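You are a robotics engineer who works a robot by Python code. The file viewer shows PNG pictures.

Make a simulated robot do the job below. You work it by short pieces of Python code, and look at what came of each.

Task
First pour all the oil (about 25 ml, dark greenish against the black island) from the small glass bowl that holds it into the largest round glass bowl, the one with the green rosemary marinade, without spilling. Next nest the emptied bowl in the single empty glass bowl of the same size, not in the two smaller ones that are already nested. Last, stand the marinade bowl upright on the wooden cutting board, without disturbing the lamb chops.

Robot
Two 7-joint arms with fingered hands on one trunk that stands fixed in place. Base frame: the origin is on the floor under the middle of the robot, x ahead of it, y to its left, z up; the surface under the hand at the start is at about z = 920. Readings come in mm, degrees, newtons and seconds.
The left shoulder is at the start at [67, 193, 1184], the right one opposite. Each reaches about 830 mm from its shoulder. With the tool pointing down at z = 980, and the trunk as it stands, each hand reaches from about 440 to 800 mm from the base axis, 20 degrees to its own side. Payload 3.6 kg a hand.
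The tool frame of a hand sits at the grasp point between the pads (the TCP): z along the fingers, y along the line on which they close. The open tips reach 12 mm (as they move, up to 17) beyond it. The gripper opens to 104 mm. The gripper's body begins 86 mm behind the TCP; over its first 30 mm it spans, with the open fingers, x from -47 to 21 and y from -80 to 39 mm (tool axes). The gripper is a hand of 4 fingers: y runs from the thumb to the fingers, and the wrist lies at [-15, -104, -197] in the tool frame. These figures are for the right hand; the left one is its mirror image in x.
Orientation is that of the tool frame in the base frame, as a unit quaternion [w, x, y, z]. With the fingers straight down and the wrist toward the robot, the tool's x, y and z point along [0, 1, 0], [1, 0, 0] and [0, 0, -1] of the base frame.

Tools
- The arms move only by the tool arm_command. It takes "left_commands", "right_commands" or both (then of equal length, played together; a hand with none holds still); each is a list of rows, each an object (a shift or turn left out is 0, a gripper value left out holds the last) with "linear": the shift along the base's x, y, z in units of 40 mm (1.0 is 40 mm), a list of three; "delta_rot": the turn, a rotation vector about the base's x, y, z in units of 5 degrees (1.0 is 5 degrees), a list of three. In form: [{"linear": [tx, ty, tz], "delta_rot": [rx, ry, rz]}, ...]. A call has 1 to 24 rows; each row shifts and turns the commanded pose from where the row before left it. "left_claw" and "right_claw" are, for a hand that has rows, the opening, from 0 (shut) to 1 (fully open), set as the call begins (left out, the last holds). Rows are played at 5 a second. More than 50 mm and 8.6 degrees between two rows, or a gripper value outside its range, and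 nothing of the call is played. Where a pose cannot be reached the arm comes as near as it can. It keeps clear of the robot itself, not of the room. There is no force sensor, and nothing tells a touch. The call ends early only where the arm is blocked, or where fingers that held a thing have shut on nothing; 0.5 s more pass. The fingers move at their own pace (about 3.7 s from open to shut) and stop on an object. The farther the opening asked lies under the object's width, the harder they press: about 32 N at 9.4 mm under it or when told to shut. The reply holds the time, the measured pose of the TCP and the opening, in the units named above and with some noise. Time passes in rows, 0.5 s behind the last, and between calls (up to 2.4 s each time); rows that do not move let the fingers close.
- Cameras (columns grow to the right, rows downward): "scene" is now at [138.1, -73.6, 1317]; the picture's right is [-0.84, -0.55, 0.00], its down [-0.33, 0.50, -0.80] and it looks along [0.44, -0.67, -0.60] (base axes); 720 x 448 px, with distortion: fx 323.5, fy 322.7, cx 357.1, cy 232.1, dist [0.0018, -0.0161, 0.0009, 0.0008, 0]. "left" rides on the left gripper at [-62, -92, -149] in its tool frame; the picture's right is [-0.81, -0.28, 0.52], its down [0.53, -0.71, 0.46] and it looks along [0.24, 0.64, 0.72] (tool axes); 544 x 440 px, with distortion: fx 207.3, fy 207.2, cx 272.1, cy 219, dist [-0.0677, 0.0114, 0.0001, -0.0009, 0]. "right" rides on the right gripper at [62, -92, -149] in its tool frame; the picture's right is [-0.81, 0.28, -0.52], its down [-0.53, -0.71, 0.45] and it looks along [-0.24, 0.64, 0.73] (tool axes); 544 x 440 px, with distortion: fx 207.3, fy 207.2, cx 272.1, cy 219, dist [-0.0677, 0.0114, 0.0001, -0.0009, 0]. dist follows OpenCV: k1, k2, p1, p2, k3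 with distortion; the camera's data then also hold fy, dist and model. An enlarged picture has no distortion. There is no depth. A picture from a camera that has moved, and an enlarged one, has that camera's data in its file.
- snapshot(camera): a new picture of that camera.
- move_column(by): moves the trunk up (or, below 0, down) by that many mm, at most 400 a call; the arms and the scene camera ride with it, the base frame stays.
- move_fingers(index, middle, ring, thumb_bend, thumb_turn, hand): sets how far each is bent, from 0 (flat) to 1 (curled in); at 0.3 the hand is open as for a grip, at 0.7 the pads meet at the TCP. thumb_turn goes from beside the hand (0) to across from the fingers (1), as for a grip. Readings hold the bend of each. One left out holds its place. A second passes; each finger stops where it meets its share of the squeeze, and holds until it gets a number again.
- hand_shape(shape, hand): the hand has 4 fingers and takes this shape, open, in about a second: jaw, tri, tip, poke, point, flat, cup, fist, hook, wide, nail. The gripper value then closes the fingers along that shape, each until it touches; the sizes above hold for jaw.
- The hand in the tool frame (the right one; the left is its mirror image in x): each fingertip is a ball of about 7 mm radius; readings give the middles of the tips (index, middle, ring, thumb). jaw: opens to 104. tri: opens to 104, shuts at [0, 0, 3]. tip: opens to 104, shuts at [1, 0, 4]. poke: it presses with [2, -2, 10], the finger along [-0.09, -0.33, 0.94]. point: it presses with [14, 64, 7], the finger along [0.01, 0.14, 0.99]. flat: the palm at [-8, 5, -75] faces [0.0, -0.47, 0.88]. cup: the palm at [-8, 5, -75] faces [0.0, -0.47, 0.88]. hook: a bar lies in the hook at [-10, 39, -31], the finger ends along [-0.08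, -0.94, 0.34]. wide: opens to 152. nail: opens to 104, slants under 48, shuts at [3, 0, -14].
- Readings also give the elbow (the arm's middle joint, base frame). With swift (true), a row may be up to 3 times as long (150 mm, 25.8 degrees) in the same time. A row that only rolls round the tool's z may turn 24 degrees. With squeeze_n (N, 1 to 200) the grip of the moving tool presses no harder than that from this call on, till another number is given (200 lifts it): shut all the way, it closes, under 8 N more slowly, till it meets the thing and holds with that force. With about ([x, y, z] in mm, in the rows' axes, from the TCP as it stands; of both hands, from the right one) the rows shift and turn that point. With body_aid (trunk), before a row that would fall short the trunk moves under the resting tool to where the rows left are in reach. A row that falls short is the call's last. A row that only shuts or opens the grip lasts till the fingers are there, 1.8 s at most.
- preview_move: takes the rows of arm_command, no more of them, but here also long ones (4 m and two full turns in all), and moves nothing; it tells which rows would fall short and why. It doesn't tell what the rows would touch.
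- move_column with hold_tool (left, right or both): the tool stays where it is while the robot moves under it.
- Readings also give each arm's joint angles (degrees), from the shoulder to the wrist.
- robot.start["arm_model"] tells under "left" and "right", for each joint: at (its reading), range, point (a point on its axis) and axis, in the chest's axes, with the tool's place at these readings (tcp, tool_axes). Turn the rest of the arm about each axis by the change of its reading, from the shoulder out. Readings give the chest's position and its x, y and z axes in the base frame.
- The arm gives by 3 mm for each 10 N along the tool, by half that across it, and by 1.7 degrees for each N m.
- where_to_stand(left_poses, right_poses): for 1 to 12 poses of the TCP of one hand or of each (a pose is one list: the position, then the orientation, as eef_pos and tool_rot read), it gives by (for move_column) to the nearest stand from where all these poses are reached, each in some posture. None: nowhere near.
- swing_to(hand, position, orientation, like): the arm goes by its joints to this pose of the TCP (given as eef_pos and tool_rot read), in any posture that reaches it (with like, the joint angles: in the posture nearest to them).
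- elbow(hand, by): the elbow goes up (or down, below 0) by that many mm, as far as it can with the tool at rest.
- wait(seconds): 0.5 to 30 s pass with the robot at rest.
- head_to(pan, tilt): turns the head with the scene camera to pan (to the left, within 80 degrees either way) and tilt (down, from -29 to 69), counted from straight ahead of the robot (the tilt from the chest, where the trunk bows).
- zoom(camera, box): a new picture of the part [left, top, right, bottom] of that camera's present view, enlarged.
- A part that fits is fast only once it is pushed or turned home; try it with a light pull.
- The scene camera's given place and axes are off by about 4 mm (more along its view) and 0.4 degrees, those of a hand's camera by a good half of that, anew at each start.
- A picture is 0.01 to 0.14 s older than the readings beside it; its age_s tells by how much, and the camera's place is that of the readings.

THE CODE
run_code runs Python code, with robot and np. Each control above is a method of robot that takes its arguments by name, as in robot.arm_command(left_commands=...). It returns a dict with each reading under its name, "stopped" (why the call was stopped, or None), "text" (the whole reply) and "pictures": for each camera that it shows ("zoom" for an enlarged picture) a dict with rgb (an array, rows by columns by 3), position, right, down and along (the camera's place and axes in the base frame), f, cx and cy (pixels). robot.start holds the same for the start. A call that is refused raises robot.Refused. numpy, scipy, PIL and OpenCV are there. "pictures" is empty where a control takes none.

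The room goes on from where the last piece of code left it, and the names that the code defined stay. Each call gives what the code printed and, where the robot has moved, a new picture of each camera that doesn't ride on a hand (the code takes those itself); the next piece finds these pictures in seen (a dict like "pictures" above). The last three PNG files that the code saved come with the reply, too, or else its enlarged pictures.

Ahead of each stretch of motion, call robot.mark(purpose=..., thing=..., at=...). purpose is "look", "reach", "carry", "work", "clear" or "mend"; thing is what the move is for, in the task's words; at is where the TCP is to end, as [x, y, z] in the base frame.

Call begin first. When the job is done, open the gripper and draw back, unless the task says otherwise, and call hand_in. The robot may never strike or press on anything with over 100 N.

Request:
begin()

```text
The code runs in /workdir/runs/start0.
time: 0.0
left_eef_pos: [415.6, -52.8, 1275.0]
left_tool_rot: [0.0, 0.707, 0.707, 0.0]
left_finger_gap: 103.5
left_shape: jaw
left_bend: [0.3, 0.3, 0.3, 0.3, 0.97]
left_fingertips: [[-6.0, 58.7, 3.3], [12.0, 58.3, 4.6], [28.1, 60.3, 0.3], [0.0, -58.8, 1.6]]
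left_joint angles: [153.6, 12.9, -74.8, 96.5, 91.6, -105.1, 83.8]
left_elbow: [310.2, 235.3, 1375.8]
right_eef_pos: [313.5, -365.6, 1260.2]
right_tool_rot: [0.0, 0.708, 0.707, 0.001]
right_finger_gap: 103.8
right_shape: jaw
right_bend: [0.3, 0.3, 0.3, 0.3, 0.97]
right_fingertips: [[5.8, 58.2, 3.2], [-10.7, 59.5, 4.3], [-28.0, 59.5, 0.6], [-0.1, -58.7, 2.0]]
right_joint angles: [68.8, 99.7, 14.5, 117.9, -71.9, 102.3, -149.3]
right_elbow: [45.7, -495.9, 1245.7]
trunk travel left (down, up): [-417.0, 119.0]
chest position: [48.1, 0.5, 1193.5]
chest axes: [[0.8926, -0.0002, -0.4508], [0.0002, 1.0, 0.0], [0.4508, -0.0001, 0.8926]]
head pan, tilt: [-56.6, 36.8]
at 0 s; pictures: scene
```

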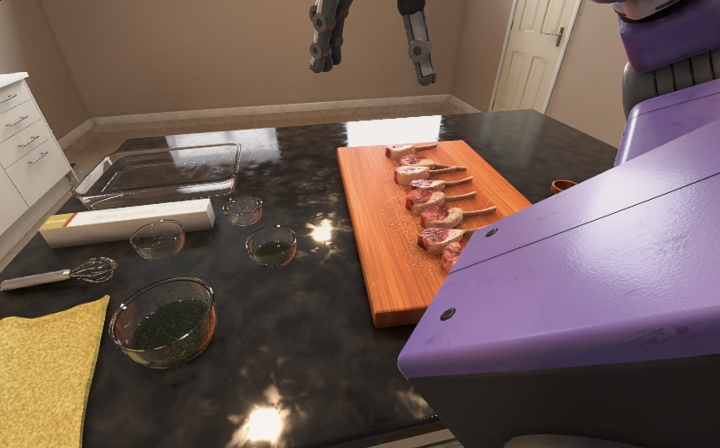

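```python
import json
s=robot.start
for k,v in s.items():
    if k not in('pictures','text'): print(k, v)
print({k:{a:b for a,b in v.items() if a!='rgb'} for k,v in s['pictures'].items()})
from PIL import Image
def sv(p,n,sc=1):
    im=Image.fromarray(np.asarray(p['rgb']).astype('uint8'))
    if sc!=1: im=im.resize((int(im.width*sc),int(im.height*sc)),Image.LANCZOS)
    im.save(n)
L0=robot.snapshot(camera='left')['pictures']['left']; sv(L0,'l0.png',2)
R0=robot.snapshot(camera='right')['pictures']['right']; sv(R0,'r0.png',2)
S0=robot.snapshot(camera='scene')['pictures']['scene']; sv(S0,'s0.png',2)
for p in (L0,R0): print({a:b for a,b in p.items() if a!='rgb'})
```

```text
stopped None
time 0.0
left_eef_pos [415.6, -52.8, 1275.0]
left_tool_rot [0.0, 0.707, 0.707, 0.0]
left_finger_gap 103.5
left_shape jaw
left_bend [0.3, 0.3, 0.3, 0.3, 0.97]
left_fingertips [[-6.0, 58.7, 3.3], [12.0, 58.3, 4.6], [28.1, 60.3, 0.3], [0.0, -58.8, 1.6]]
left_joint angles [153.6, 12.9, -74.8, 96.5, 91.6, -105.1, 83.8]
left_elbow [310.2, 235.3, 1375.8]
right_eef_pos [313.5, -365.6, 1260.2]
right_tool_rot [0.0, 0.708, 0.707, 0.001]
right_finger_gap 103.8
right_shape jaw
right_bend [0.3, 0.3, 0.3, 0.3, 0.97]
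right_fingertips [[5.8, 58.2, 3.2], [-10.7, 59.5, 4.3], [-28.0, 59.5, 0.6], [-0.1, -58.7, 2.0]]
right_joint angles [68.8, 99.7, 14.5, 117.9, -71.9, 102.3, -149.3]
right_elbow [45.7, -495.9, 1245.7]
trunk travel left (down, up) [-417.0, 119.0]
chest position [48.1, 0.5, 1193.5]
chest axes [[0.8926, -0.0002, -0.4508], [0.0002, 1.0, 0.0], [0.4508, -0.0001, 0.8926]]
head pan, tilt [-56.6, 36.8]
arm_model {'left': {'at': [153.62, 12.89, -74.76, 96.45, 91.6, -105.12, 83.78], 'range': [[-66.0, 170.0], [-23.0, 147.0], [-147.0, 147.0], [2.0, 144.0], [-164.0, 164.0], [-115.0, 115.0], [-172.0, 172.0]], 'point': [[20.0, 124.6, 0.0], [20.0, 192.6, 0.0], [60.5, 213.5, 81.7], [151.0, 234.8, 281.5], [145.8, 149.7, 327.1], [109.1, -38.2, 368.2], [158.4, -38.2, 343.8]], 'axis': [[0.0, -1.0, 0.0], [-0.8959, 0.0, 0.4443], [-0.4331, -0.2231, -0.8733], [0.8904, -0.2563, -0.3762], [0.1877, 0.9596, -0.2095], [-0.4393, -0.1088, -0.8917], [-0.897, 0.0001, 0.4419]], 'slides': [False, False, False, False, False, False, False], 'tcp': [291.2, -53.2, 239.1], 'tool_axes': [[-0.0001, 1.0, -0.0004], [0.8928, 0.0002, 0.4505], [0.4505, -0.0003, -0.8928]]}, 'right': {'at': [68.8, 99.74, 14.5, 117.9, -71.95, 102.27, -149.29], 'range': [[-66.0, 170.0], [-23.0, 147.0], [-147.0, 147.0], [2.0, 144.0], [-164.0, 164.0], [-115.0, 115.0], [-172.0, 172.0]], 'point': [[20.0, -124.6, 0.0], [20.0, -192.6, 0.0], [5.2, -284.9, 5.7], [-25.7, -498.9, 48.0], [-11.6, -477.8, 141.3], [23.6, -380.1, 307.3], [73.0, -380.1, 283.1]], 'axis': [[0.0, -1.0, 0.0], [-0.3616, 0.0, -0.9323], [-0.1577, -0.9856, 0.0611], [-0.9802, 0.1637, 0.1115], [0.1798, 0.4986, 0.848], [-0.2246, 0.8601, -0.4581], [0.8976, -0.0003, -0.4407]], 'slides': [False, False, False, False, False, False, False], 'tcp': [205.9, -365.2, 178.5], 'tool_axes': [[0.0006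, 1.0, 0.0005], [0.8922, -0.0007, 0.4516], [0.4516, 0.0001, -0.8922]]}}
{'scene': {'position': array([ 138.1,  -73.6, 1317. ]), 'right': array([-0.8351, -0.5501,  0.    ]), 'down': array([-0.3297,  0.5006, -0.8005]), 'along': array([ 0.4403, -0.6685, -0.5994]), 'f': 323.5, 'cx': 357.1, 'cy': 232.1, 'fy': 322.7, 'dist': array([ 0.0018, -0.0161,  0.0009,  0.0008,  0.    ]), 'model': 'radial', 'age_s': 0.094}, 'right': {'position': array([ 222.1, -304.7, 1407.7]), 'right': array([ 0.2728, -0.8108,  0.5178]), 'down': array([-0.713 , -0.5318, -0.457 ]), 'along': array([ 0.6459, -0.2445, -0.7232]), 'f': 207.3, 'cx': 272.1, 'cy': 219.0, 'fy': 207.2, 'dist': array([-0.0677,  0.0114,  0.0001, -0.0009,  0.    ]), 'model': 'radial', 'age_s': 0.081}, 'left': {'position': array([ 324.9, -114.1, 1424.1]), 'right': array([-0.2749, -0.8109, -0.5167]), 'down': array([-0.7139,  0.532 , -0.4553]), 'along': array([ 0.6441,  0.2437, -0.7251]), 'f': 207.3, 'cx': 272.1, 'cy': 219.0, 'fy': 207.2, 'dist': array([-0.0677,  0.0114,  0.0001, -0.0009,  0.    ]), 'model': 'radial', 'age_s': 0.073}}
{'position': array([ 324.9, -114.1, 1424.1]), 'right': array([-0.2749, -0.8109, -0.5167]), 'down': array([-0.7139,  0.532 , -0.4553]), 'along': array([ 0.6441,  0.2437, -0.7251]), 'f': 207.3, 'cx': 272.1, 'cy': 219.0, 'fy': 207.2, 'dist': array([-0.0677,  0.0114,  0.0001, -0.0009,  0.    ]), 'model': 'radial', 'age_s': 0.073}
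{'position': array([ 222.1, -304.7, 1407.7]), 'right': array([ 0.2728, -0.8108,  0.5178]), 'down': array([-0.713 , -0.5318, -0.457 ]), 'along': array([ 0.6459, -0.2445, -0.7232]), 'f': 207.3, 'cx': 272.1, 'cy': 219.0, 'fy': 207.2, 'dist': array([-0.0677,  0.0114,  0.0001, -0.0009,  0.    ]), 'model': 'radial', 'age_s': 0.081}
at 0 s; pictures: l0.png, r0.png, s0.png
```

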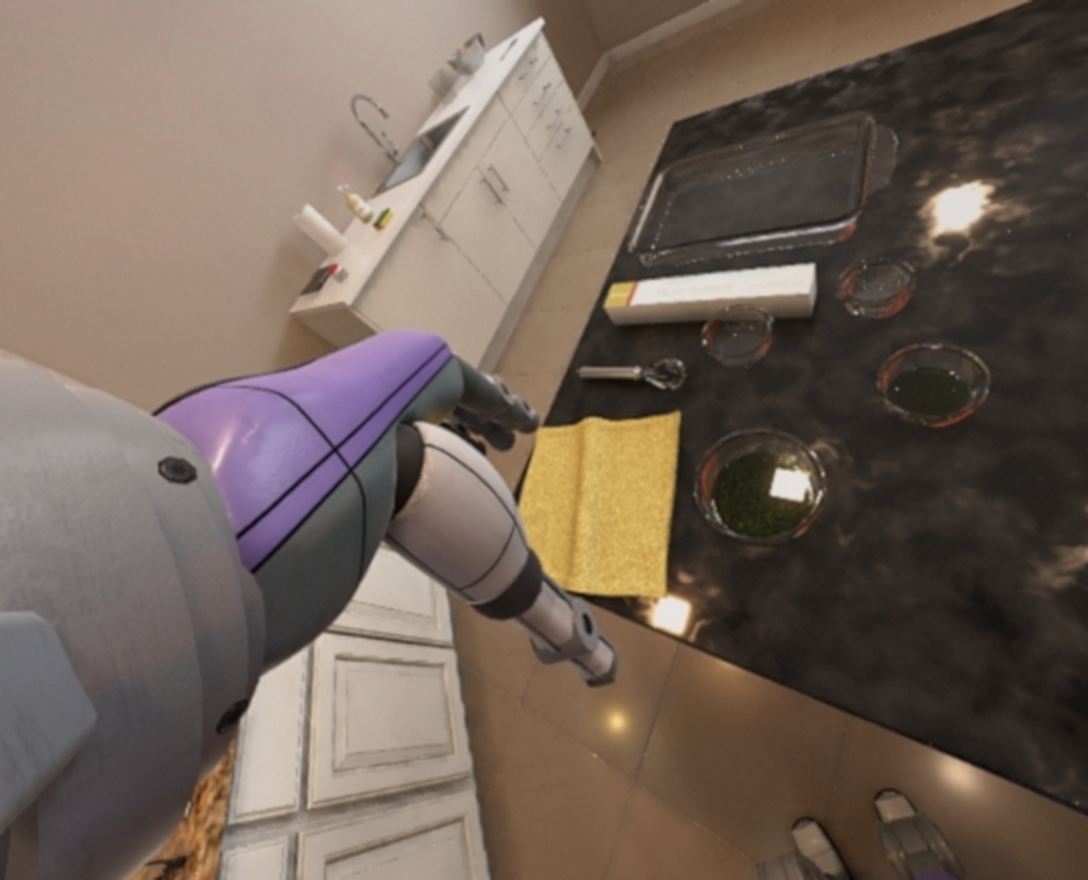

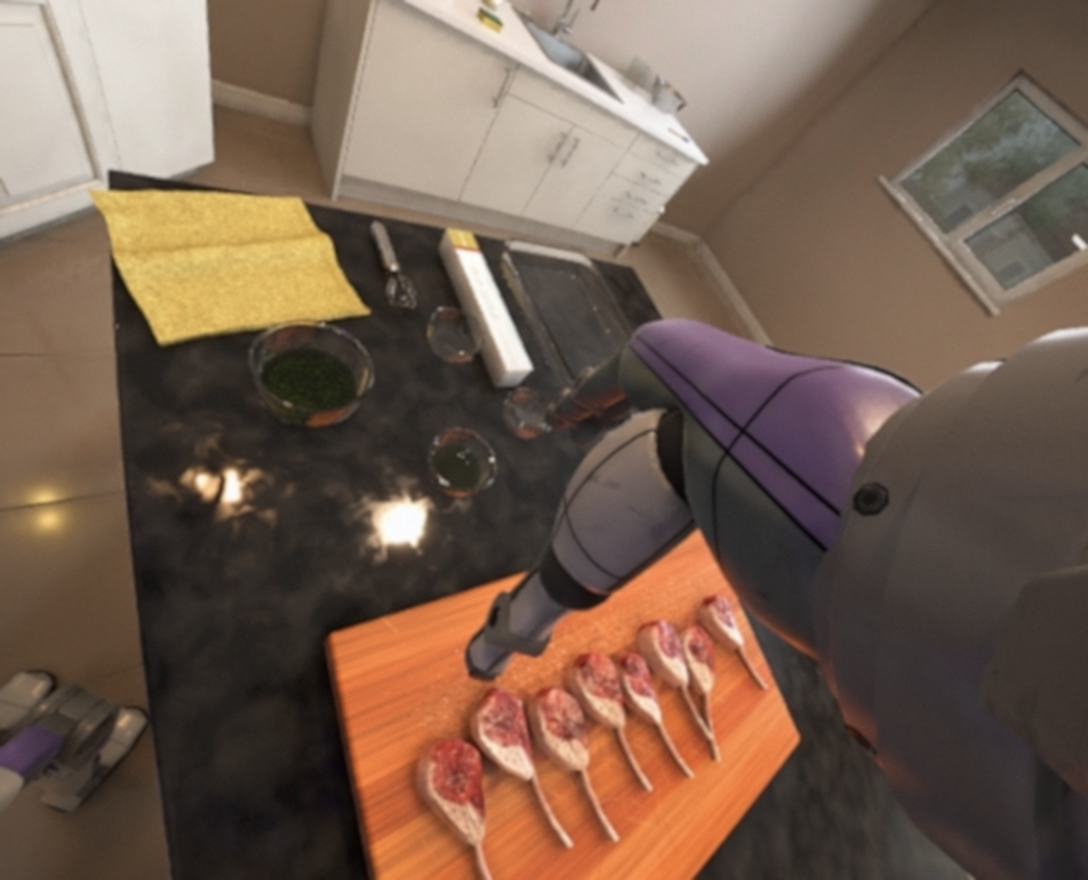

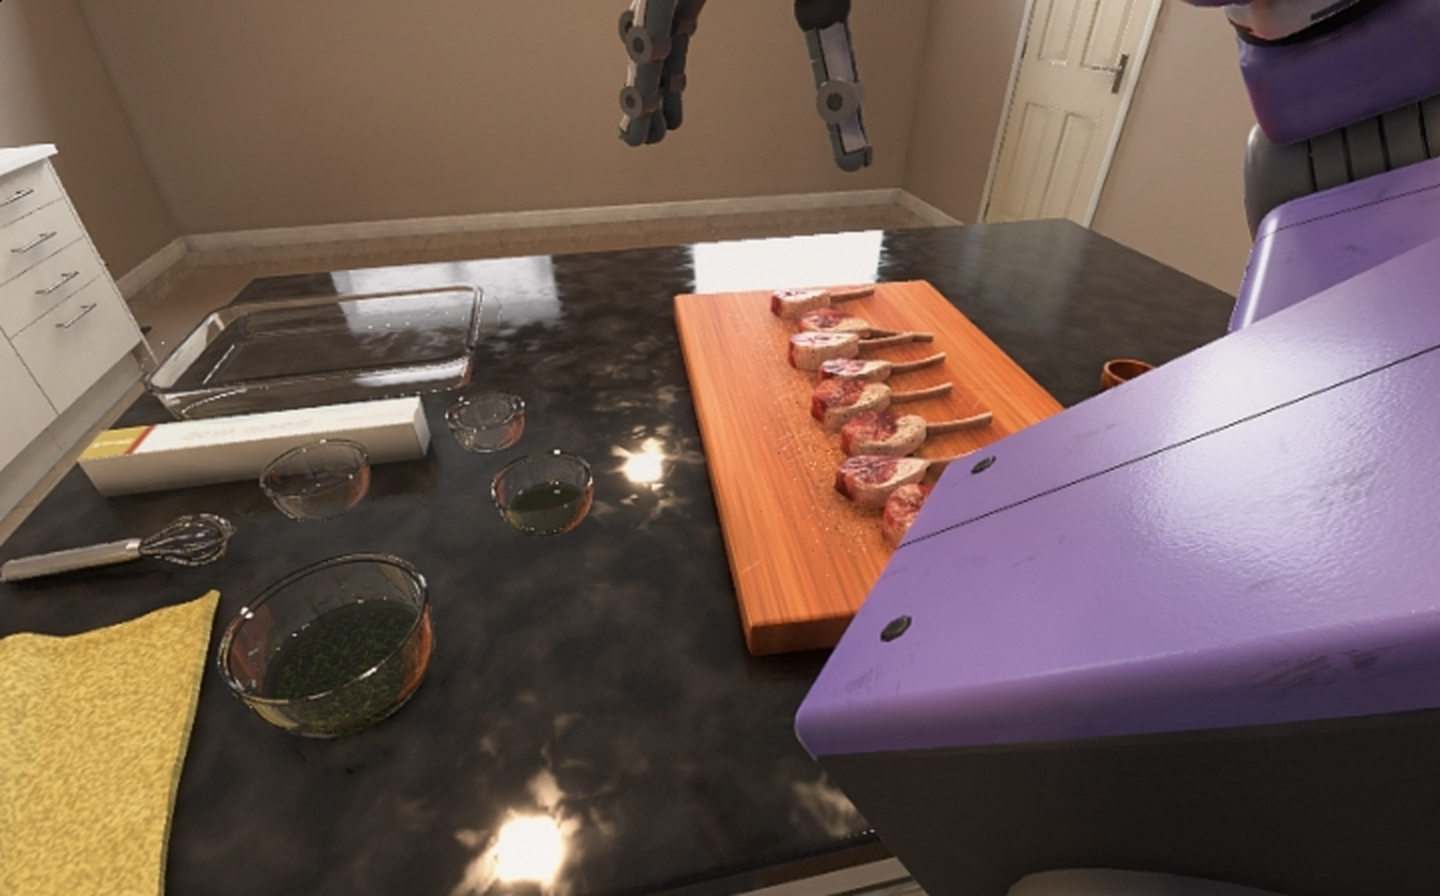

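```python
def zoom(cam,box,n=None):
    p=robot.zoom(camera=cam,box=box)['pictures']['zoom']
    if n: sv(p,n)
    return p
Zm=zoom('scene',[95,260,235,380],'zm.png')
Zo=zoom('scene',[210,185,320,280],'zo.png')
Ze=zoom('scene',[105,195,215,285],'ze.png')
for p in (Zm,Zo,Ze): print(p['rgb'].shape,{a:b for a,b in p.items() if a!='rgb'})
```

```text
(450, 720, 3) {'position': array([ 138.1,  -73.6, 1317. ]), 'right': array([-0.8351, -0.5501,  0.    ]), 'down': array([-0.3297,  0.5006, -0.8005]), 'along': array([ 0.4403, -0.6685, -0.5994]), 'f': 1195.3, 'cx': 1076.0, 'cy': -103.3, 'age_s': 0.094}
(450, 720, 3) {'position': array([ 138.1,  -73.6, 1317. ]), 'right': array([-0.8351, -0.5501,  0.    ]), 'down': array([-0.3297,  0.5006, -0.8005]), 'along': array([ 0.4403, -0.6685, -0.5994]), 'f': 1526.1, 'cx': 795.0, 'cy': 223.5, 'age_s': 0.094}
(450, 720, 3) {'position': array([ 138.1,  -73.6, 1317. ]), 'right': array([-0.8351, -0.5501,  0.    ]), 'down': array([-0.3297,  0.5006, -0.8005]), 'along': array([ 0.4403, -0.6685, -0.5994]), 'f': 1603.8, 'cx': 1342.1, 'cy': 186.3, 'age_s': 0.094}
at 0 s; pictures: zm.png, zo.png, ze.png
```

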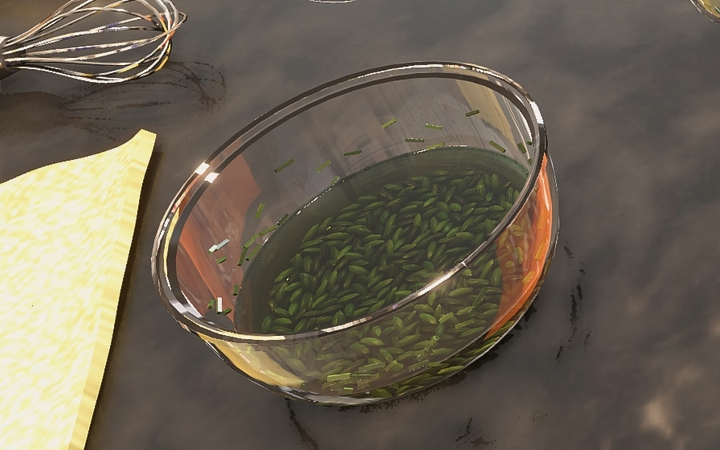

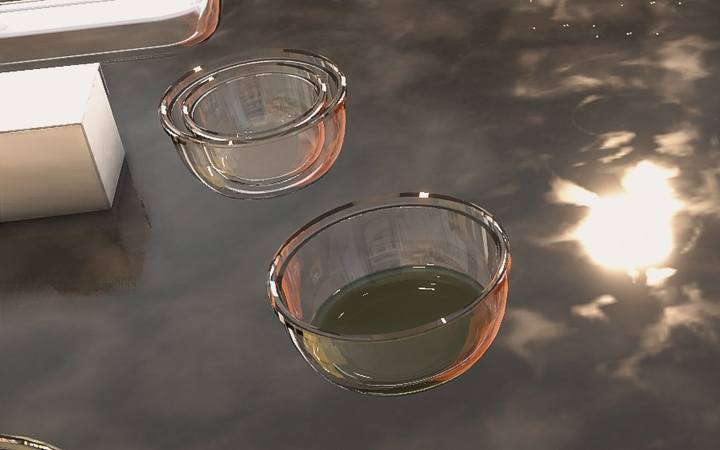

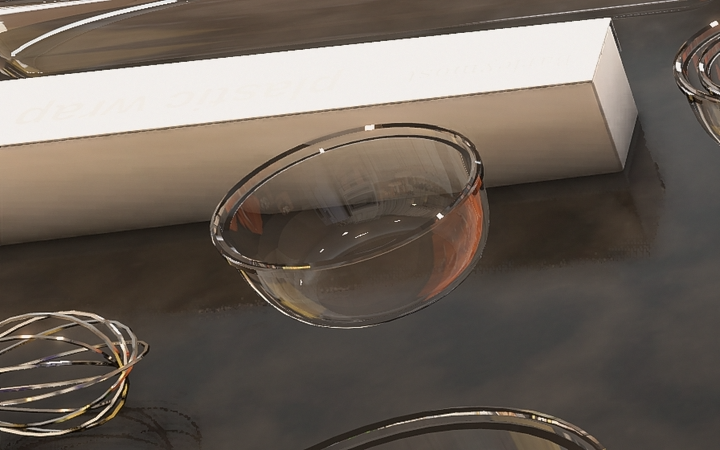

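```python
LZm=zoom('left',[338,202,428,284],'a.png')
LZo=zoom('left',[410,120,510,222],'b.png')
LZe=zoom('left',[330,130,410,200],'c.png')
for p in (LZm,LZo,LZe): print(p['rgb'].shape,{a:b for a,b in p.items() if a!='rgb'})
```

```text
(442, 544, 3) {'position': array([ 324.9, -114.1, 1424.1]), 'right': array([-0.2749, -0.8109, -0.5167]), 'down': array([-0.7139,  0.532 , -0.4553]), 'along': array([ 0.6441,  0.2437, -0.7251]), 'f': 1067.2, 'cx': -319.6, 'cy': 91.0, 'age_s': 0.073}
(442, 544, 3) {'position': array([ 324.9, -114.1, 1424.1]), 'right': array([-0.2749, -0.8109, -0.5167]), 'down': array([-0.7139,  0.532 , -0.4553]), 'along': array([ 0.6441,  0.2437, -0.7251]), 'f': 817.0, 'cx': -524.1, 'cy': 428.7, 'age_s': 0.073}
(442, 544, 3) {'position': array([ 324.9, -114.1, 1424.1]), 'right': array([-0.2749, -0.8109, -0.5167]), 'down': array([-0.7139,  0.532 , -0.4553]), 'along': array([ 0.6441,  0.2437, -0.7251]), 'f': 1239.4, 'cx': -333.3, 'cy': 556.0, 'age_s': 0.073}
at 0 s; pictures: a.png, b.png, c.png
```

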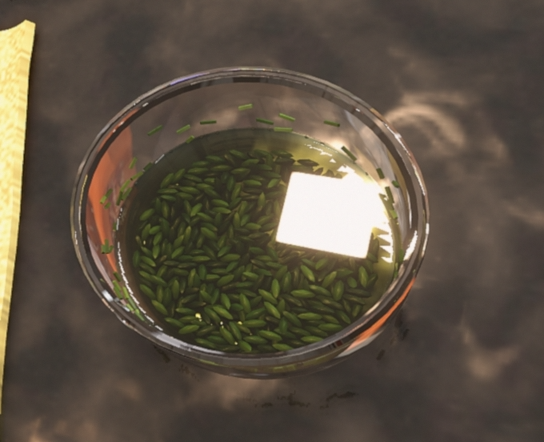

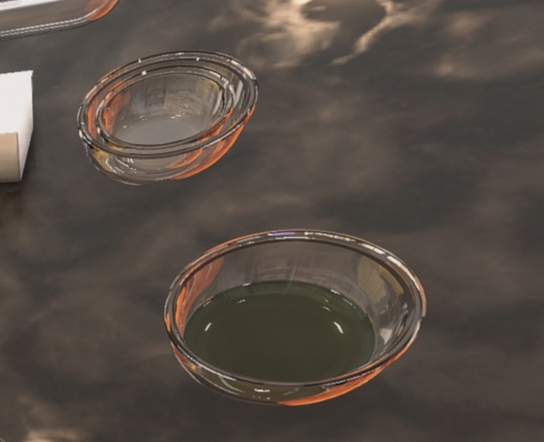

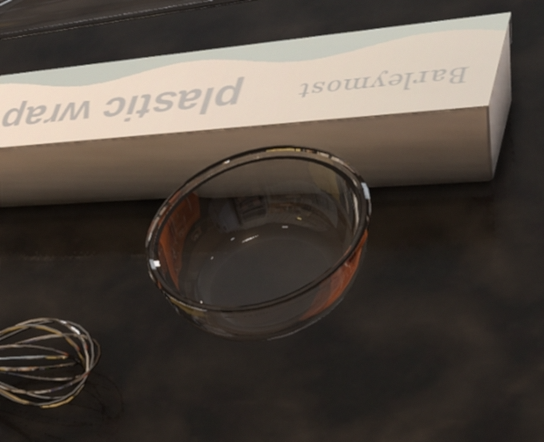

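```python
RZm=zoom('right',[112,150,202,224],'a.png')
RZo=zoom('right',[200,185,290,258],'b.png')
RZe=zoom('right',[185,132,275,205],'c.png')
for p in (RZm,RZo,RZe): print(p['rgb'].shape,{a:b for a,b in p.items() if a!='rgb'})
```

```text
(442, 544, 3) {'position': array([ 222.1, -304.7, 1407.7]), 'right': array([ 0.2728, -0.8108,  0.5178]), 'down': array([-0.713 , -0.5318, -0.457 ]), 'along': array([ 0.6459, -0.2445, -0.7232]), 'f': 1166.1, 'cx': 941.1, 'cy': 409.4, 'age_s': 0.081}
(442, 544, 3) {'position': array([ 222.1, -304.7, 1407.7]), 'right': array([ 0.2728, -0.8108,  0.5178]), 'down': array([-0.713 , -0.5318, -0.457 ]), 'along': array([ 0.6459, -0.2445, -0.7232]), 'f': 1242.4, 'cx': 436.1, 'cy': 205.6, 'age_s': 0.081}
(442, 544, 3) {'position': array([ 222.1, -304.7, 1407.7]), 'right': array([ 0.2728, -0.8108,  0.5178]), 'down': array([-0.713 , -0.5318, -0.457 ]), 'along': array([ 0.6459, -0.2445, -0.7232]), 'f': 1218.6, 'cx': 524.8, 'cy': 523.7, 'age_s': 0.081}
at 0 s; pictures: a.png, b.png, c.png
```

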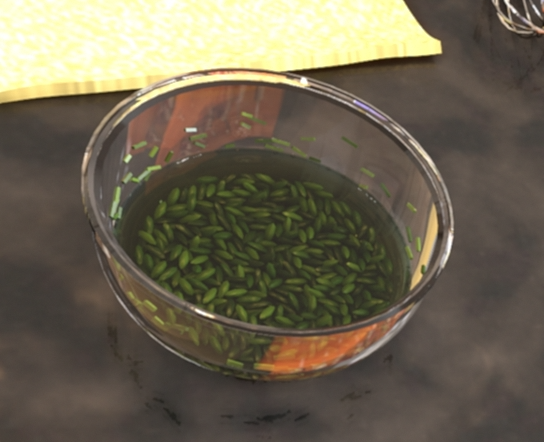

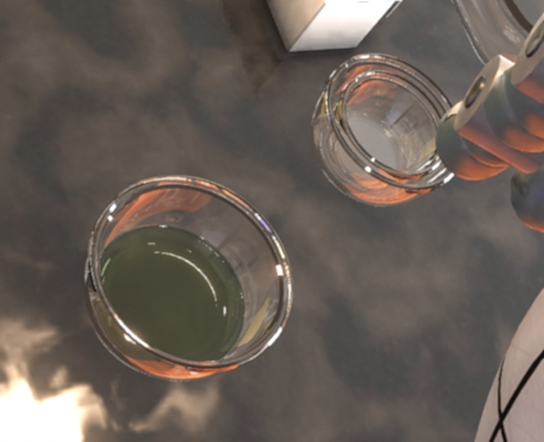

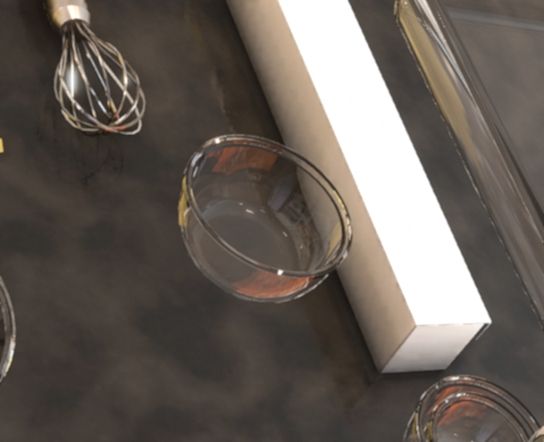

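```python
import cv2
from scipy.optimize import least_squares
from scipy.spatial.transform import Rotation as Rot
from PIL import ImageDraw
def ray(p,u,v):
    fy=p.get('fy',p['f'])
    if 'dist' in p and p['dist'] is not None:
        K=np.array([[p['f'],0,p['cx']],[0,fy,p['cy']],[0,0,1]])
        x,y=cv2.undistortPoints(np.array([[[u,v]]],float),K,np.array(p['dist']))[0,0]
    else: x,y=(u-p['cx'])/p['f'],(v-p['cy'])/fy
    d=x*np.array(p['right'])+y*np.array(p['down'])+np.array(p['along'])
    return np.array(p['position']),d/np.linalg.norm(d)
def atz(p,u,v,z):
    o,d=ray(p,u,v); return o+d*(z-o[2])/d[2]
def proj(p,P):
    P=np.atleast_2d(P)-p['position']
    z=P@p['along']; x=P@p['right']/z; y=P@p['down']/z
    if 'dist' in p and p['dist'] is not None:
        k1,k2,p1,p2,k3=p['dist']; r2=x*x+y*y; f=1+k1*r2+k2*r2**2+k3*r2**3
        x,y=x*f+2*p1*x*y+p2*(r2+2*x*x),y*f+p1*(r2+2*y*y)+2*p2*x*y
    return np.c_[p['f']*x+p['cx'],p.get('fy',p['f'])*y+p['cy']]
def tri(obs):
    A=np.zeros((3,3));b=np.zeros(3);R=[]
    for p,u,v in obs:
        o,d=ray(p,u,v);M=np.eye(3)-np.outer(d,d);A+=M;b+=M@o;R.append((o,M))
    X=np.linalg.solve(A,b)
    return X,[round(float(np.linalg.norm(M@(X-o))),1) for o,M in R]
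def circ(c,r,n=120):
    t=np.linspace(0,2*np.pi,n); return np.c_[c[0]+r*np.cos(t),c[1]+r*np.sin(t),np.full(n,c[2])]
def fitrim(data,x0,zfix=None):
    def res(x):
        out=[]
        for p,pts in data:
            cc=proj(p,circ([x[0],x[1],x[2] if zfix is None else zfix],x[3],1500))
            cen=cc.mean(0)
            for q in pts:
                d=np.linalg.norm(cc-q,axis=1);i=d.argmin()
                t=cc[(i+1)%1499]-cc[i-1 if i else 1498];n=np.array([t[1],-t[0]]);n/=np.linalg.norm(n)
                out.append((np.array(q)-cc[i])@n*np.linalg.norm(x[:3]-p['position'])/p['f'])
        return np.array(out)
    r=least_squares(res,x0,diff_step=1e-4); return r.x.round(1),np.abs(r.fun).mean().round(2)
def overlay(p,curves,n=None,sc=1):
    im=Image.fromarray(np.asarray(p['rgb']).astype('uint8'))
    im=im.resize((int(im.width*sc),int(im.height*sc)),Image.LANCZOS)
    d=ImageDraw.Draw(im)
    cols=['red','cyan','yellow','lime','magenta','blue']
    for i,c in enumerate(curves):
        for q in (proj(p,c)+.5)*sc-.5: d.ellipse([q[0]-1,q[1]-1,q[0]+1,q[1]+1],fill=cols[i%6])
    if n: im.save(n)
    return im
mS=[(151,266),(163,216),(200,165),(260,115),(340,77),(420,62),(480,67),(525,90),(547,135),(535,185),(490,247),(420,297),(340,330),(260,342),(200,331),(165,303)]
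mL=[(70,210),(84,160),(130,103),(190,74),(245,67),(310,76),(370,110),(415,165),(430,222),(415,280),(370,329),(310,357),(255,364),(190,355),(130,324),(85,270)]
mR=[(81,185),(90,140),(130,97),(180,74),(230,68),(300,76),(370,104),(425,152),(453,220),(442,270),(400,313),(350,333),(290,340),(220,327),(150,295),(100,240)]
oS=[(267,282),(280,246),(320,213),(370,195),(424,192),(470,202),(500,224),(511,255),(497,290),(450,322),(390,340),(340,340),(295,326),(274,305)]
oL=[(164,312),(176,275),(220,245),(285,229),(345,234),(395,258),(426,305),(412,345),(365,376),(300,392),(240,386),(190,360)]
oR=[(87,262),(97,220),(130,186),(175,175),(220,185),(260,213),(285,252),(292,295),(277,340),(240,365),(200,369),(150,355),(110,320)]
eS=[(210,230),(222,198),(260,168),(320,139),(370,125),(420,123),(465,137),(484,168),(470,198),(440,222),(380,252),(310,269),(260,269),(222,254)]
eL=[(146,250),(158,210),(200,171),(250,149),(290,145),(335,158),(365,185),(371,208),(355,250),(315,288),(270,307),(225,312),(180,301),(155,280)]
eR=[(186,180),(195,150),(230,134),(270,140),(310,163),(340,198),(352,235),(340,264),(310,277),(280,276),(240,259),(205,228)]
for nm,D,x0 in (('mar',[(Zm,mS),(LZm,mL),(RZm,mR)],[480,-200,980,65]),('oil',[(Zo,oS),(LZo,oL),(RZo,oR)],[450,-400,960,40]),('emp',[(Ze,eS),(LZe,eL),(RZe,eR)],[600,-300,960,40])):
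    print(nm,fitrim(D,np.array(x0,float)))
    for i in range(3): print('  drop',i,fitrim([d for j,d in enumerate(D) if j!=i],np.array(x0,float)))
print('box corner bottom',tri([(Ze,623,171),(LZe,493,179),(RZe,381,372)]))
print('box corner top',tri([(Ze,592,80),(LZe,488,105),(RZe,416,325)]))
print('box corner top2',tri([(Ze,610,18),(LZe,511,13),(RZe,491,322)]))
print('cloth',tri([(Zm,156,134),(LZm,35,21),(RZm,441,53)]))
```

```text
mar (array([ 503.1, -164.7,  983.5,   62.6]), np.float64(1.19))
  drop 0 (array([ 502.8, -164.4,  985.9,   62.6]), np.float64(0.47))
  drop 1 (array([ 501.9, -164.7,  984.4,   62.3]), np.float64(1.35))
  drop 2 (array([ 505. , -165.9,  979.9,   62.8]), np.float64(0.67))
oil (array([ 513.3, -365.6,  962.8,  -45.5]), np.float64(0.86))
  drop 0 (array([ 512.2, -364.3,  965.8,  -45.4]), np.float64(0.55))
  drop 1 (array([ 281.4, -153.6, 1316.7, -163.7]), np.float64(7.39))
  drop 2 (array([ 514.5, -367.4,  960.3,  -45.8]), np.float64(0.65))
emp (array([ 249.4, -154.2,  983. ,  448.2]), np.float64(14.01))
  drop 0 (array([ 264. , -197.9, 1399.3,  111. ]), np.float64(5.38))
  drop 1 (array([ 167.3, -237.1, 1316.2,  165.5]), np.float64(5.3))
  drop 2 (array([ 261.7, -110.8,  975.8,  455.9]), np.float64(13.71))
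box corner bottom (array([ 692.10972271, -361.56297801,  918.82093132]), [2.2, 1.4, 2.1])
box corner top (array([ 690.80275387, -360.51546292,  965.15616938]), [2.0, 1.5, 1.7])
box corner top2 (array([ 726.06648347, -395.52445704,  965.31246831]), [2.0, 1.6, 1.7])
cloth (array([ 667.88089953, -148.02486738,  925.40827907]), [2.8, 1.8, 2.4])
at 0 s; pictures: none, as the robot has not moved
```

```python
def fitz(p,pts,z):
    P=np.array([atz(p,u,v,z) for u,v in pts])[:,:2]
    A=np.c_[2*P,np.ones(len(P))];s=np.linalg.lstsq(A,(P**2).sum(1),rcond=None)[0]
    r=np.sqrt(s[2]+s[0]**2+s[1]**2)
    return np.round([s[0],s[1],r,np.std(np.linalg.norm(P-s[:2],axis=1))],1)
print(fitrim([(Ze,eS),(LZe,eL),(RZe,eR)],np.array([690,-285,964,45.])))
for nm,D,zs in (('mar',[(Zm,mS),(LZm,mL),(RZm,mR)],(980,985)),('oil',[(Zo,oS),(LZo,oL),(RZo,oR)],(960,965)),('emp',[(Ze,eS),(LZe,eL),(RZe,eR)],(960,965))):
    for z in zs: print(nm,z,[fitz(p,q,z) for p,q in D])
Zb=zoom('scene',[320,130,560,340],'a.png')
RZb=zoom('right',[150,255,410,440],'b.png')
Zb2=zoom('scene',[345,210,500,340],'c.png')
```

```text
(array([ 710.1, -267.5,  958.3,   45.4]), np.float64(1.49))
mar 980 [array([ 5.047e+02, -1.662e+02,  6.250e+01,  4.000e-01]), array([ 5.053e+02, -1.652e+02,  6.330e+01,  5.000e-01]), array([ 5.067e+02, -1.624e+02,  6.380e+01,  4.000e-01])]
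mar 985 [array([ 4.992e+02, -1.648e+02,  6.160e+01,  4.000e-01]), array([ 5.033e+02, -1.647e+02,  6.250e+01,  5.000e-01]), array([ 5.034e+02, -1.641e+02,  6.310e+01,  4.000e-01])]
oil 960 [array([ 5.148e+02, -3.676e+02,  4.540e+01,  5.000e-01]), array([ 514.6, -367.6,   46.2,    0.7]), array([ 5.160e+02, -3.651e+02,  4.580e+01,  3.000e-01])]
oil 965 [array([ 5.095e+02, -3.635e+02,  4.480e+01,  5.000e-01]), array([ 512.6, -364.8,   45.7,    0.7]), array([ 5.127e+02, -3.644e+02,  4.520e+01,  3.000e-01])]
emp 960 [array([ 7.043e+02, -2.672e+02,  4.510e+01,  5.000e-01]), array([ 7.098e+02, -2.678e+02,  4.540e+01,  5.000e-01]), array([ 7.103e+02, -2.648e+02,  4.540e+01,  6.000e-01])]
emp 965 [array([ 6.964e+02, -2.644e+02,  4.450e+01,  5.000e-01]), array([ 7.056e+02, -2.661e+02,  4.500e+01,  5.000e-01]), array([ 7.048e+02, -2.652e+02,  4.490e+01,  6.000e-01])]
at 0 s; pictures: a.png, b.png, c.png
```

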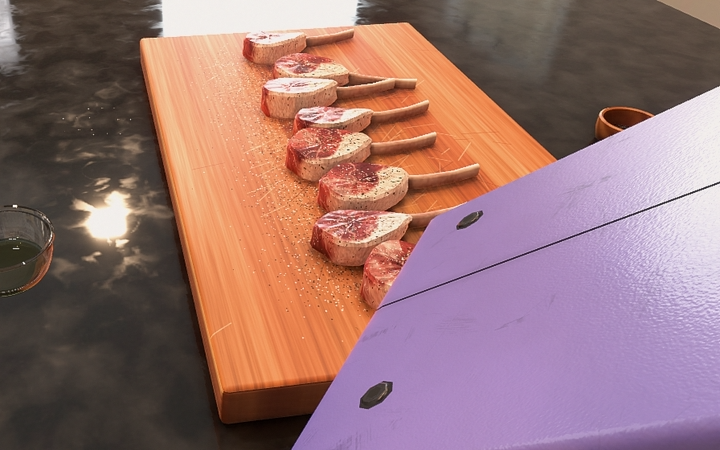

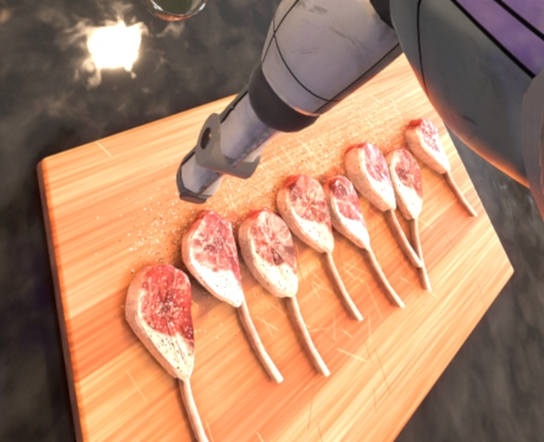

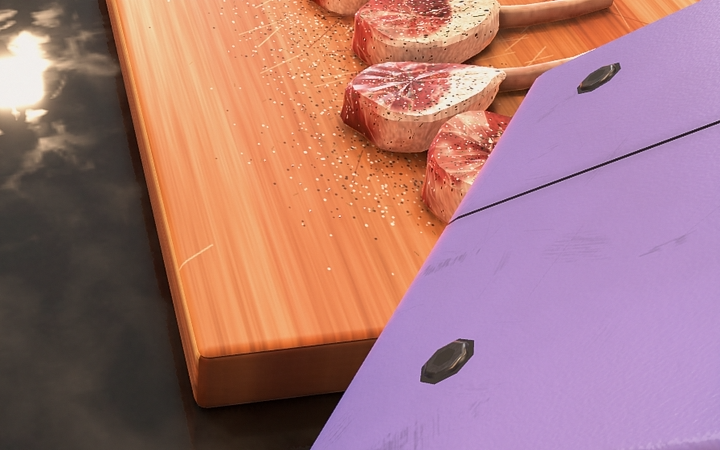

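```python
np.set_printoptions(suppress=True,precision=2,linewidth=160)
print('corner near',tri([(Zb2,199,357),(RZb,42,159)]))
print('scratch',tri([(Zb2,213,244),(RZb,111,156)]))
print('corner far right',tri([(Zb,408,23),(RZb,514,271)]))
print('bone3',tri([(Zb,479,167),(RZb,327,373)]))
print('corner bottom',atz(Zb2,199,408,920),atz(Zb2,199,357,950),atz(Zb2,199,357,955))
def ortho(p,z,x0,x1,y0,y1,sc=1.5,n=None,grid=50):
    # image up = +x, image right = -y
    xs=np.arange(x1,x0,-1/sc);ys=np.arange(y1,y0,-1/sc)
    X,Y=np.meshgrid(xs,ys,indexing='ij')
    P=np.c_[X.ravel(),Y.ravel(),np.full(X.size,z)]
    uv=proj(p,P).astype('float32'); uv[(P-p['position'])@p['along']<20]=-9
    im=cv2.remap(np.asarray(p['rgb']).astype('uint8'),uv[:,0].reshape(X.shape),uv[:,1].reshape(X.shape),cv2.INTER_CUBIC)
    im=Image.fromarray(im);d=ImageDraw.Draw(im,'RGBA')
    for x in range(int(np.ceil(x0/grid)*grid),int(x1),grid):
        d.line([(0,(x1-x)*sc),(im.width,(x1-x)*sc)],fill=(0,255,255,90));d.text((2,(x1-x)*sc),str(x),fill='cyan')
    for y in range(int(np.ceil(y0/grid)*grid),int(y1),grid):
        d.line([((y1-y)*sc,0),((y1-y)*sc,im.height)],fill=(0,255,255,90));d.text(((y1-y)*sc+2,2),str(y),fill='cyan')
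    if n: im.save(n)
    return im
ortho(S0,950,0,900,-1000,0,1.1,'a.png');ortho(R0,950,0,900,-1000,0,1.1,'b.png');ortho(RZb,950,0,600,-850,-200,1.6,'c.png')
```

```text
corner near (array([ 277.26, -331.31,  957.9 ]), [0.5, 0.5])
scratch (array([ 303.  , -387.57,  959.76]), [0.0, 0.0])
corner far right (array([  390.21, -1030.23,   957.81]), [0.3, 0.3])
bone3 (array([ 206.94, -680.26,  970.  ]), [0.2, 0.2])
corner bottom [ 277.62 -335.38  920.  ] [ 279.87 -337.13  950.  ] [ 277.94 -333.54  955.  ]
at 0 s; pictures: a.png, b.png, c.png
```

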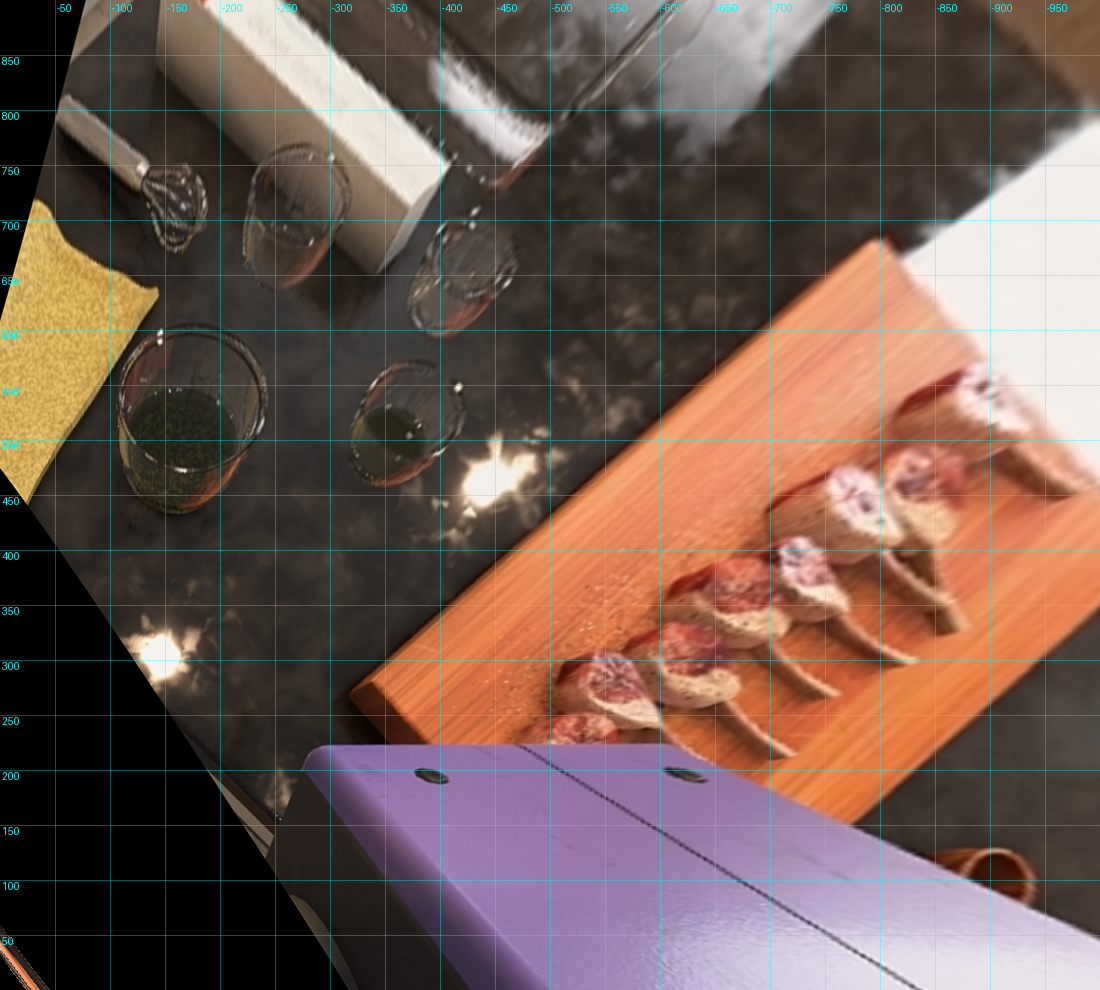

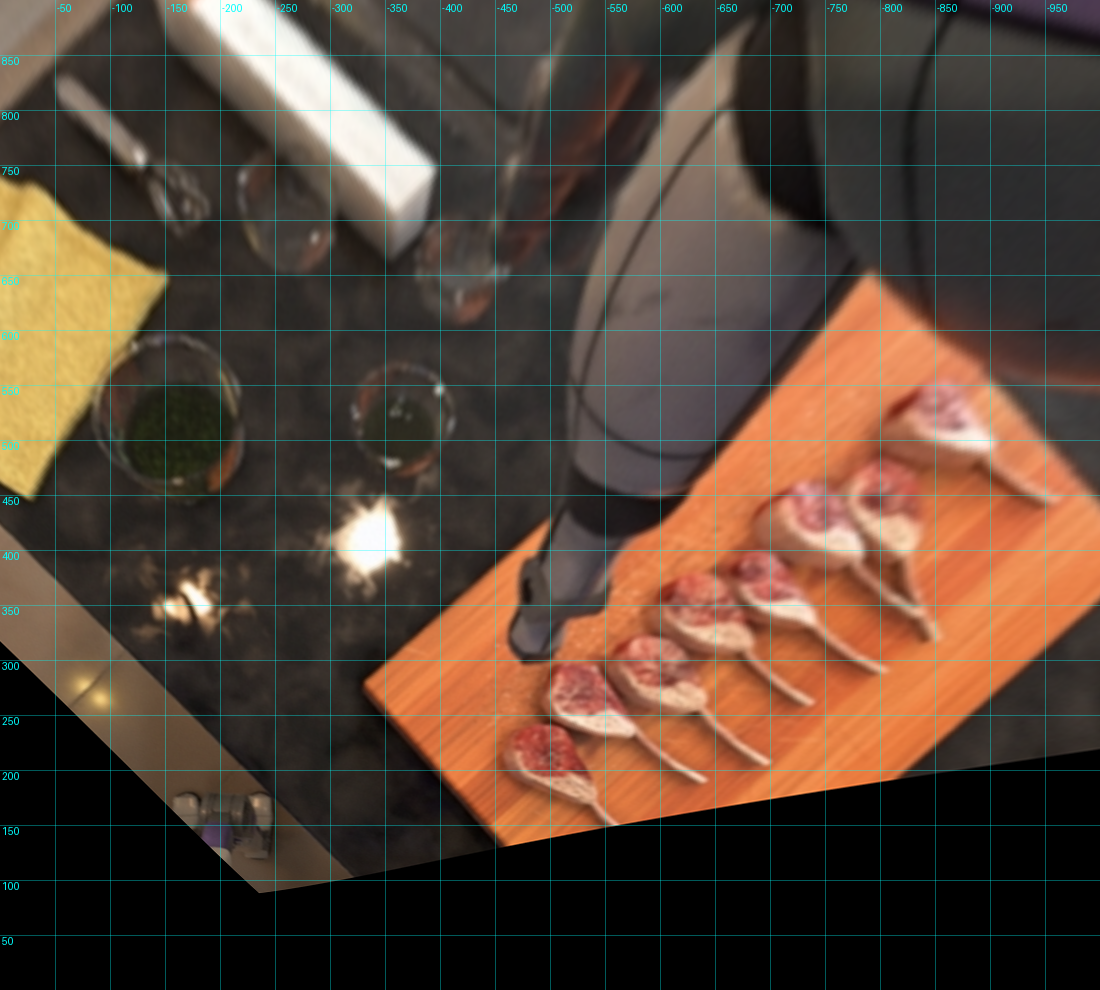

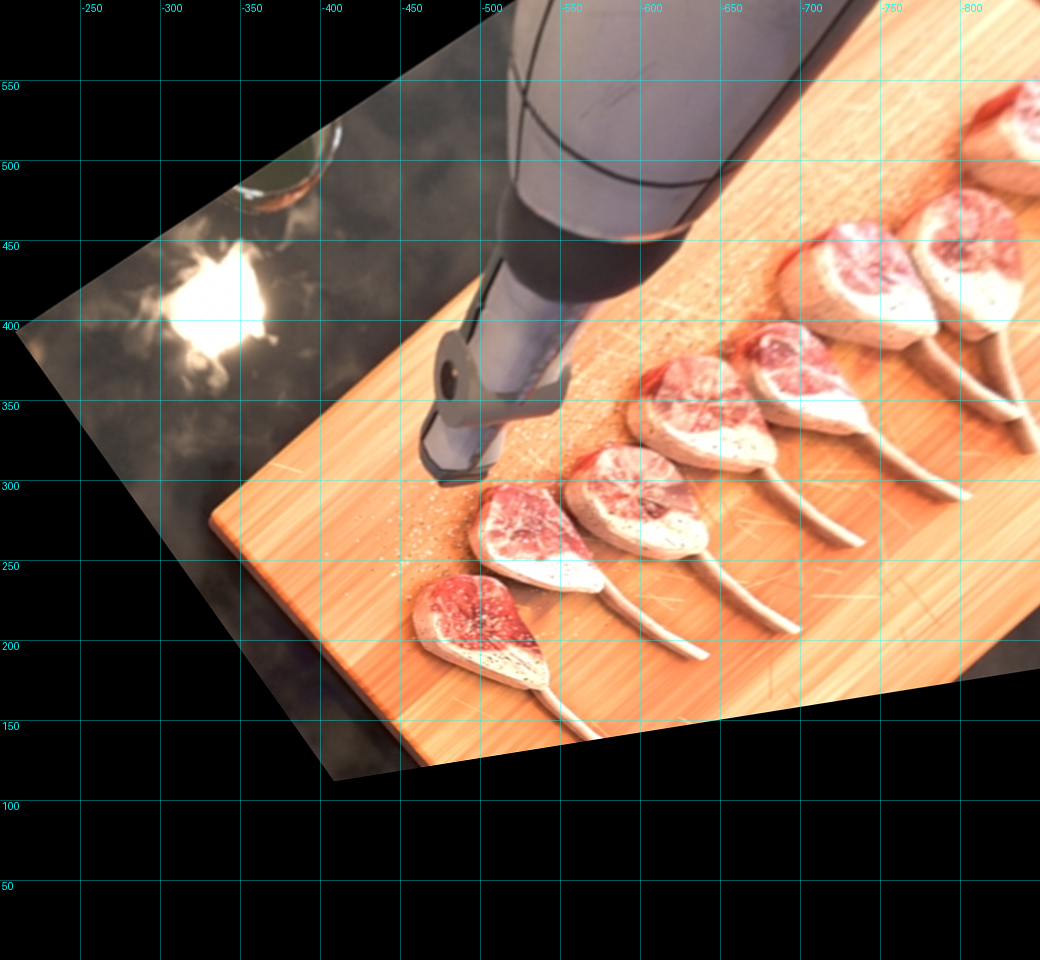

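```python
Zh=zoom('scene',[290,0,450,100],'a.png')
sv(zoom('right',[220,150,400,350]),'b.png',1.6)
sv(zoom('left',[170,150,340,350]),'c.png',1.6)
```

```text
at 0 s; pictures: a.png, b.png, c.png
```

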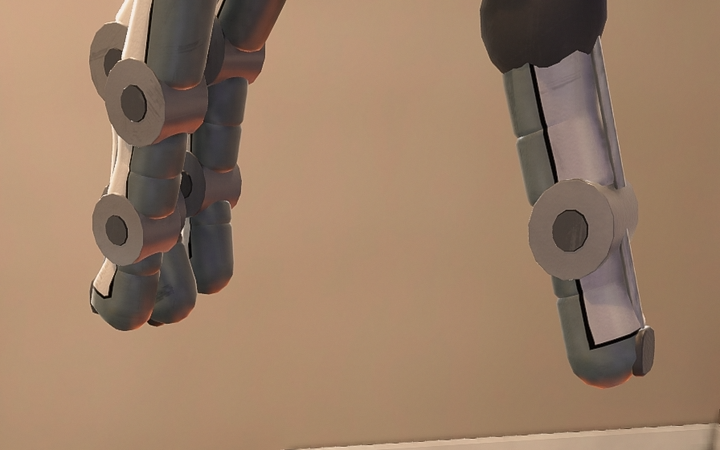

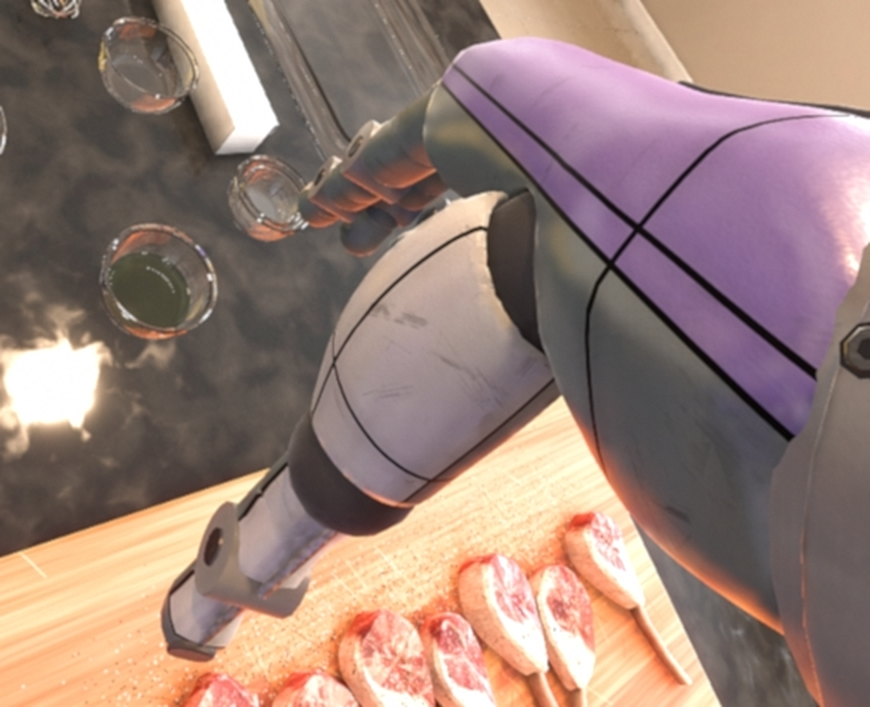

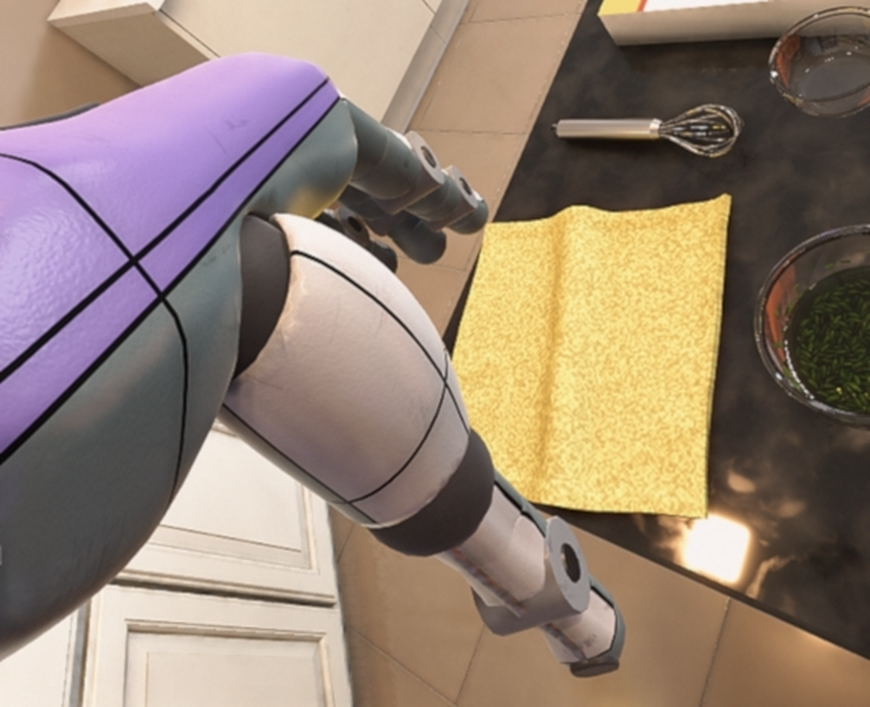

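```python
def q2R(q): return Rot.from_quat([q[1],q[2],q[3],q[0]]).as_matrix()
def R2q(R):
    q=Rot.from_matrix(R).as_quat(); return [q[3],q[0],q[1],q[2]]
Rt=q2R(s['right_tool_rot']);Pt=np.array(s['right_eef_pos'])
def intool(p,u,v,x):
    o,d=ray(p,u,v);o=Rt.T@(o-Pt);d=Rt.T@d;return o+d*(x-o[0])/d[0]
for nm,u,v,x in (('ttip',603,355,0),('tdip',583,225,0),('tmcp',545,40,0),('itip',127,300,6),('idip',138,226,8),('ipip',158,101,10),('iprox',175,0,12)):
    print(nm,intool(Zh,u,v,x))
# arm model
CH=np.array(s['chest position']);CA=np.array(s['chest axes']).T
def fk(q,hand='right',ch=None,ca=None):
    ch=CH if ch is None else ch; ca=CA if ca is None else ca
    m=s['arm_model'][hand];R=np.eye(3);t=np.zeros(3);pts=[]
    for i in range(7):
        a=np.array(m['axis'][i]);a/=np.linalg.norm(a);p=np.array(m['point'][i])
        pts.append(ca@(R@p+t)+ch)
        Ri=Rot.from_rotvec(a*np.radians(q[i]-m['at'][i])).as_matrix()
        t=R@(p-Ri@p)+t;R=R@Ri
    return ca@(R@np.array(m['tcp'])+t)+ch, ca@R@np.array(m['tool_axes']).T, np.array(pts)
for h in('right','left'):
    P,R,pts=fk(s[h+'_joint angles'],h);print(P,R,pts,sep='\n'); print((pts-P)@R)
```

```text
ttip [  0.   -54.72   5.51]
tdip [  0.   -47.52 -16.71]
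tmcp [  0.   -36.19 -45.69]
itip [ 6.   62.09  5.85]
idip [ 8.   55.87 -9.92]
ipip [ 10.    46.87 -33.76]
iprox [ 12.    39.73 -51.01]
[ 312.18 -364.59 1259.83]
[[-0.  1.  0.]
 [ 1.  0.  0.]
 [ 0.  0. -1.]]
[[  65.93 -124.1  1184.48]
 [  65.91 -192.1  1184.48]
 [  55.3  -284.41 1196.2 ]
 [  46.84 -498.44 1247.77]
 [ 101.48 -477.37 1324.71]
 [ 207.71 -379.71 1457.06]
 [ 240.85 -379.65 1413.16]]
[[ 240.44 -246.22   75.53]
 [ 172.44 -246.24   75.47]
 [  80.15 -256.86   63.69]
 [-133.84 -265.34   11.95]
 [-112.7  -210.7   -64.96]
 [ -14.94 -104.47 -197.23]
 [ -14.93  -71.32 -153.34]]
[ 415.83  -52.73 1275.24]
[[-0.  1. -0.]
 [ 1. -0.  0.]
 [ 0. -0. -1.]]
[[  65.98  125.1  1184.48]
 [  65.99  193.1  1184.48]
 [ 138.99  214.   1239.12]
 [ 309.9   235.29 1376.59]
 [ 325.81  150.14 1419.55]
 [ 311.53  -37.8  1472.6 ]
 [ 344.53  -37.79 1428.59]]
[[ 177.83 -349.8    91.  ]
 [ 245.83 -349.79   91.02]
 [ 266.73 -276.83   36.34]
 [ 288.05 -106.   -101.23]
 [ 202.91  -90.12 -144.21]
 [  14.97 -104.41 -197.29]
 [  14.97  -71.39 -153.3 ]]
at 0 s; pictures: none, as the robot has not moved
```

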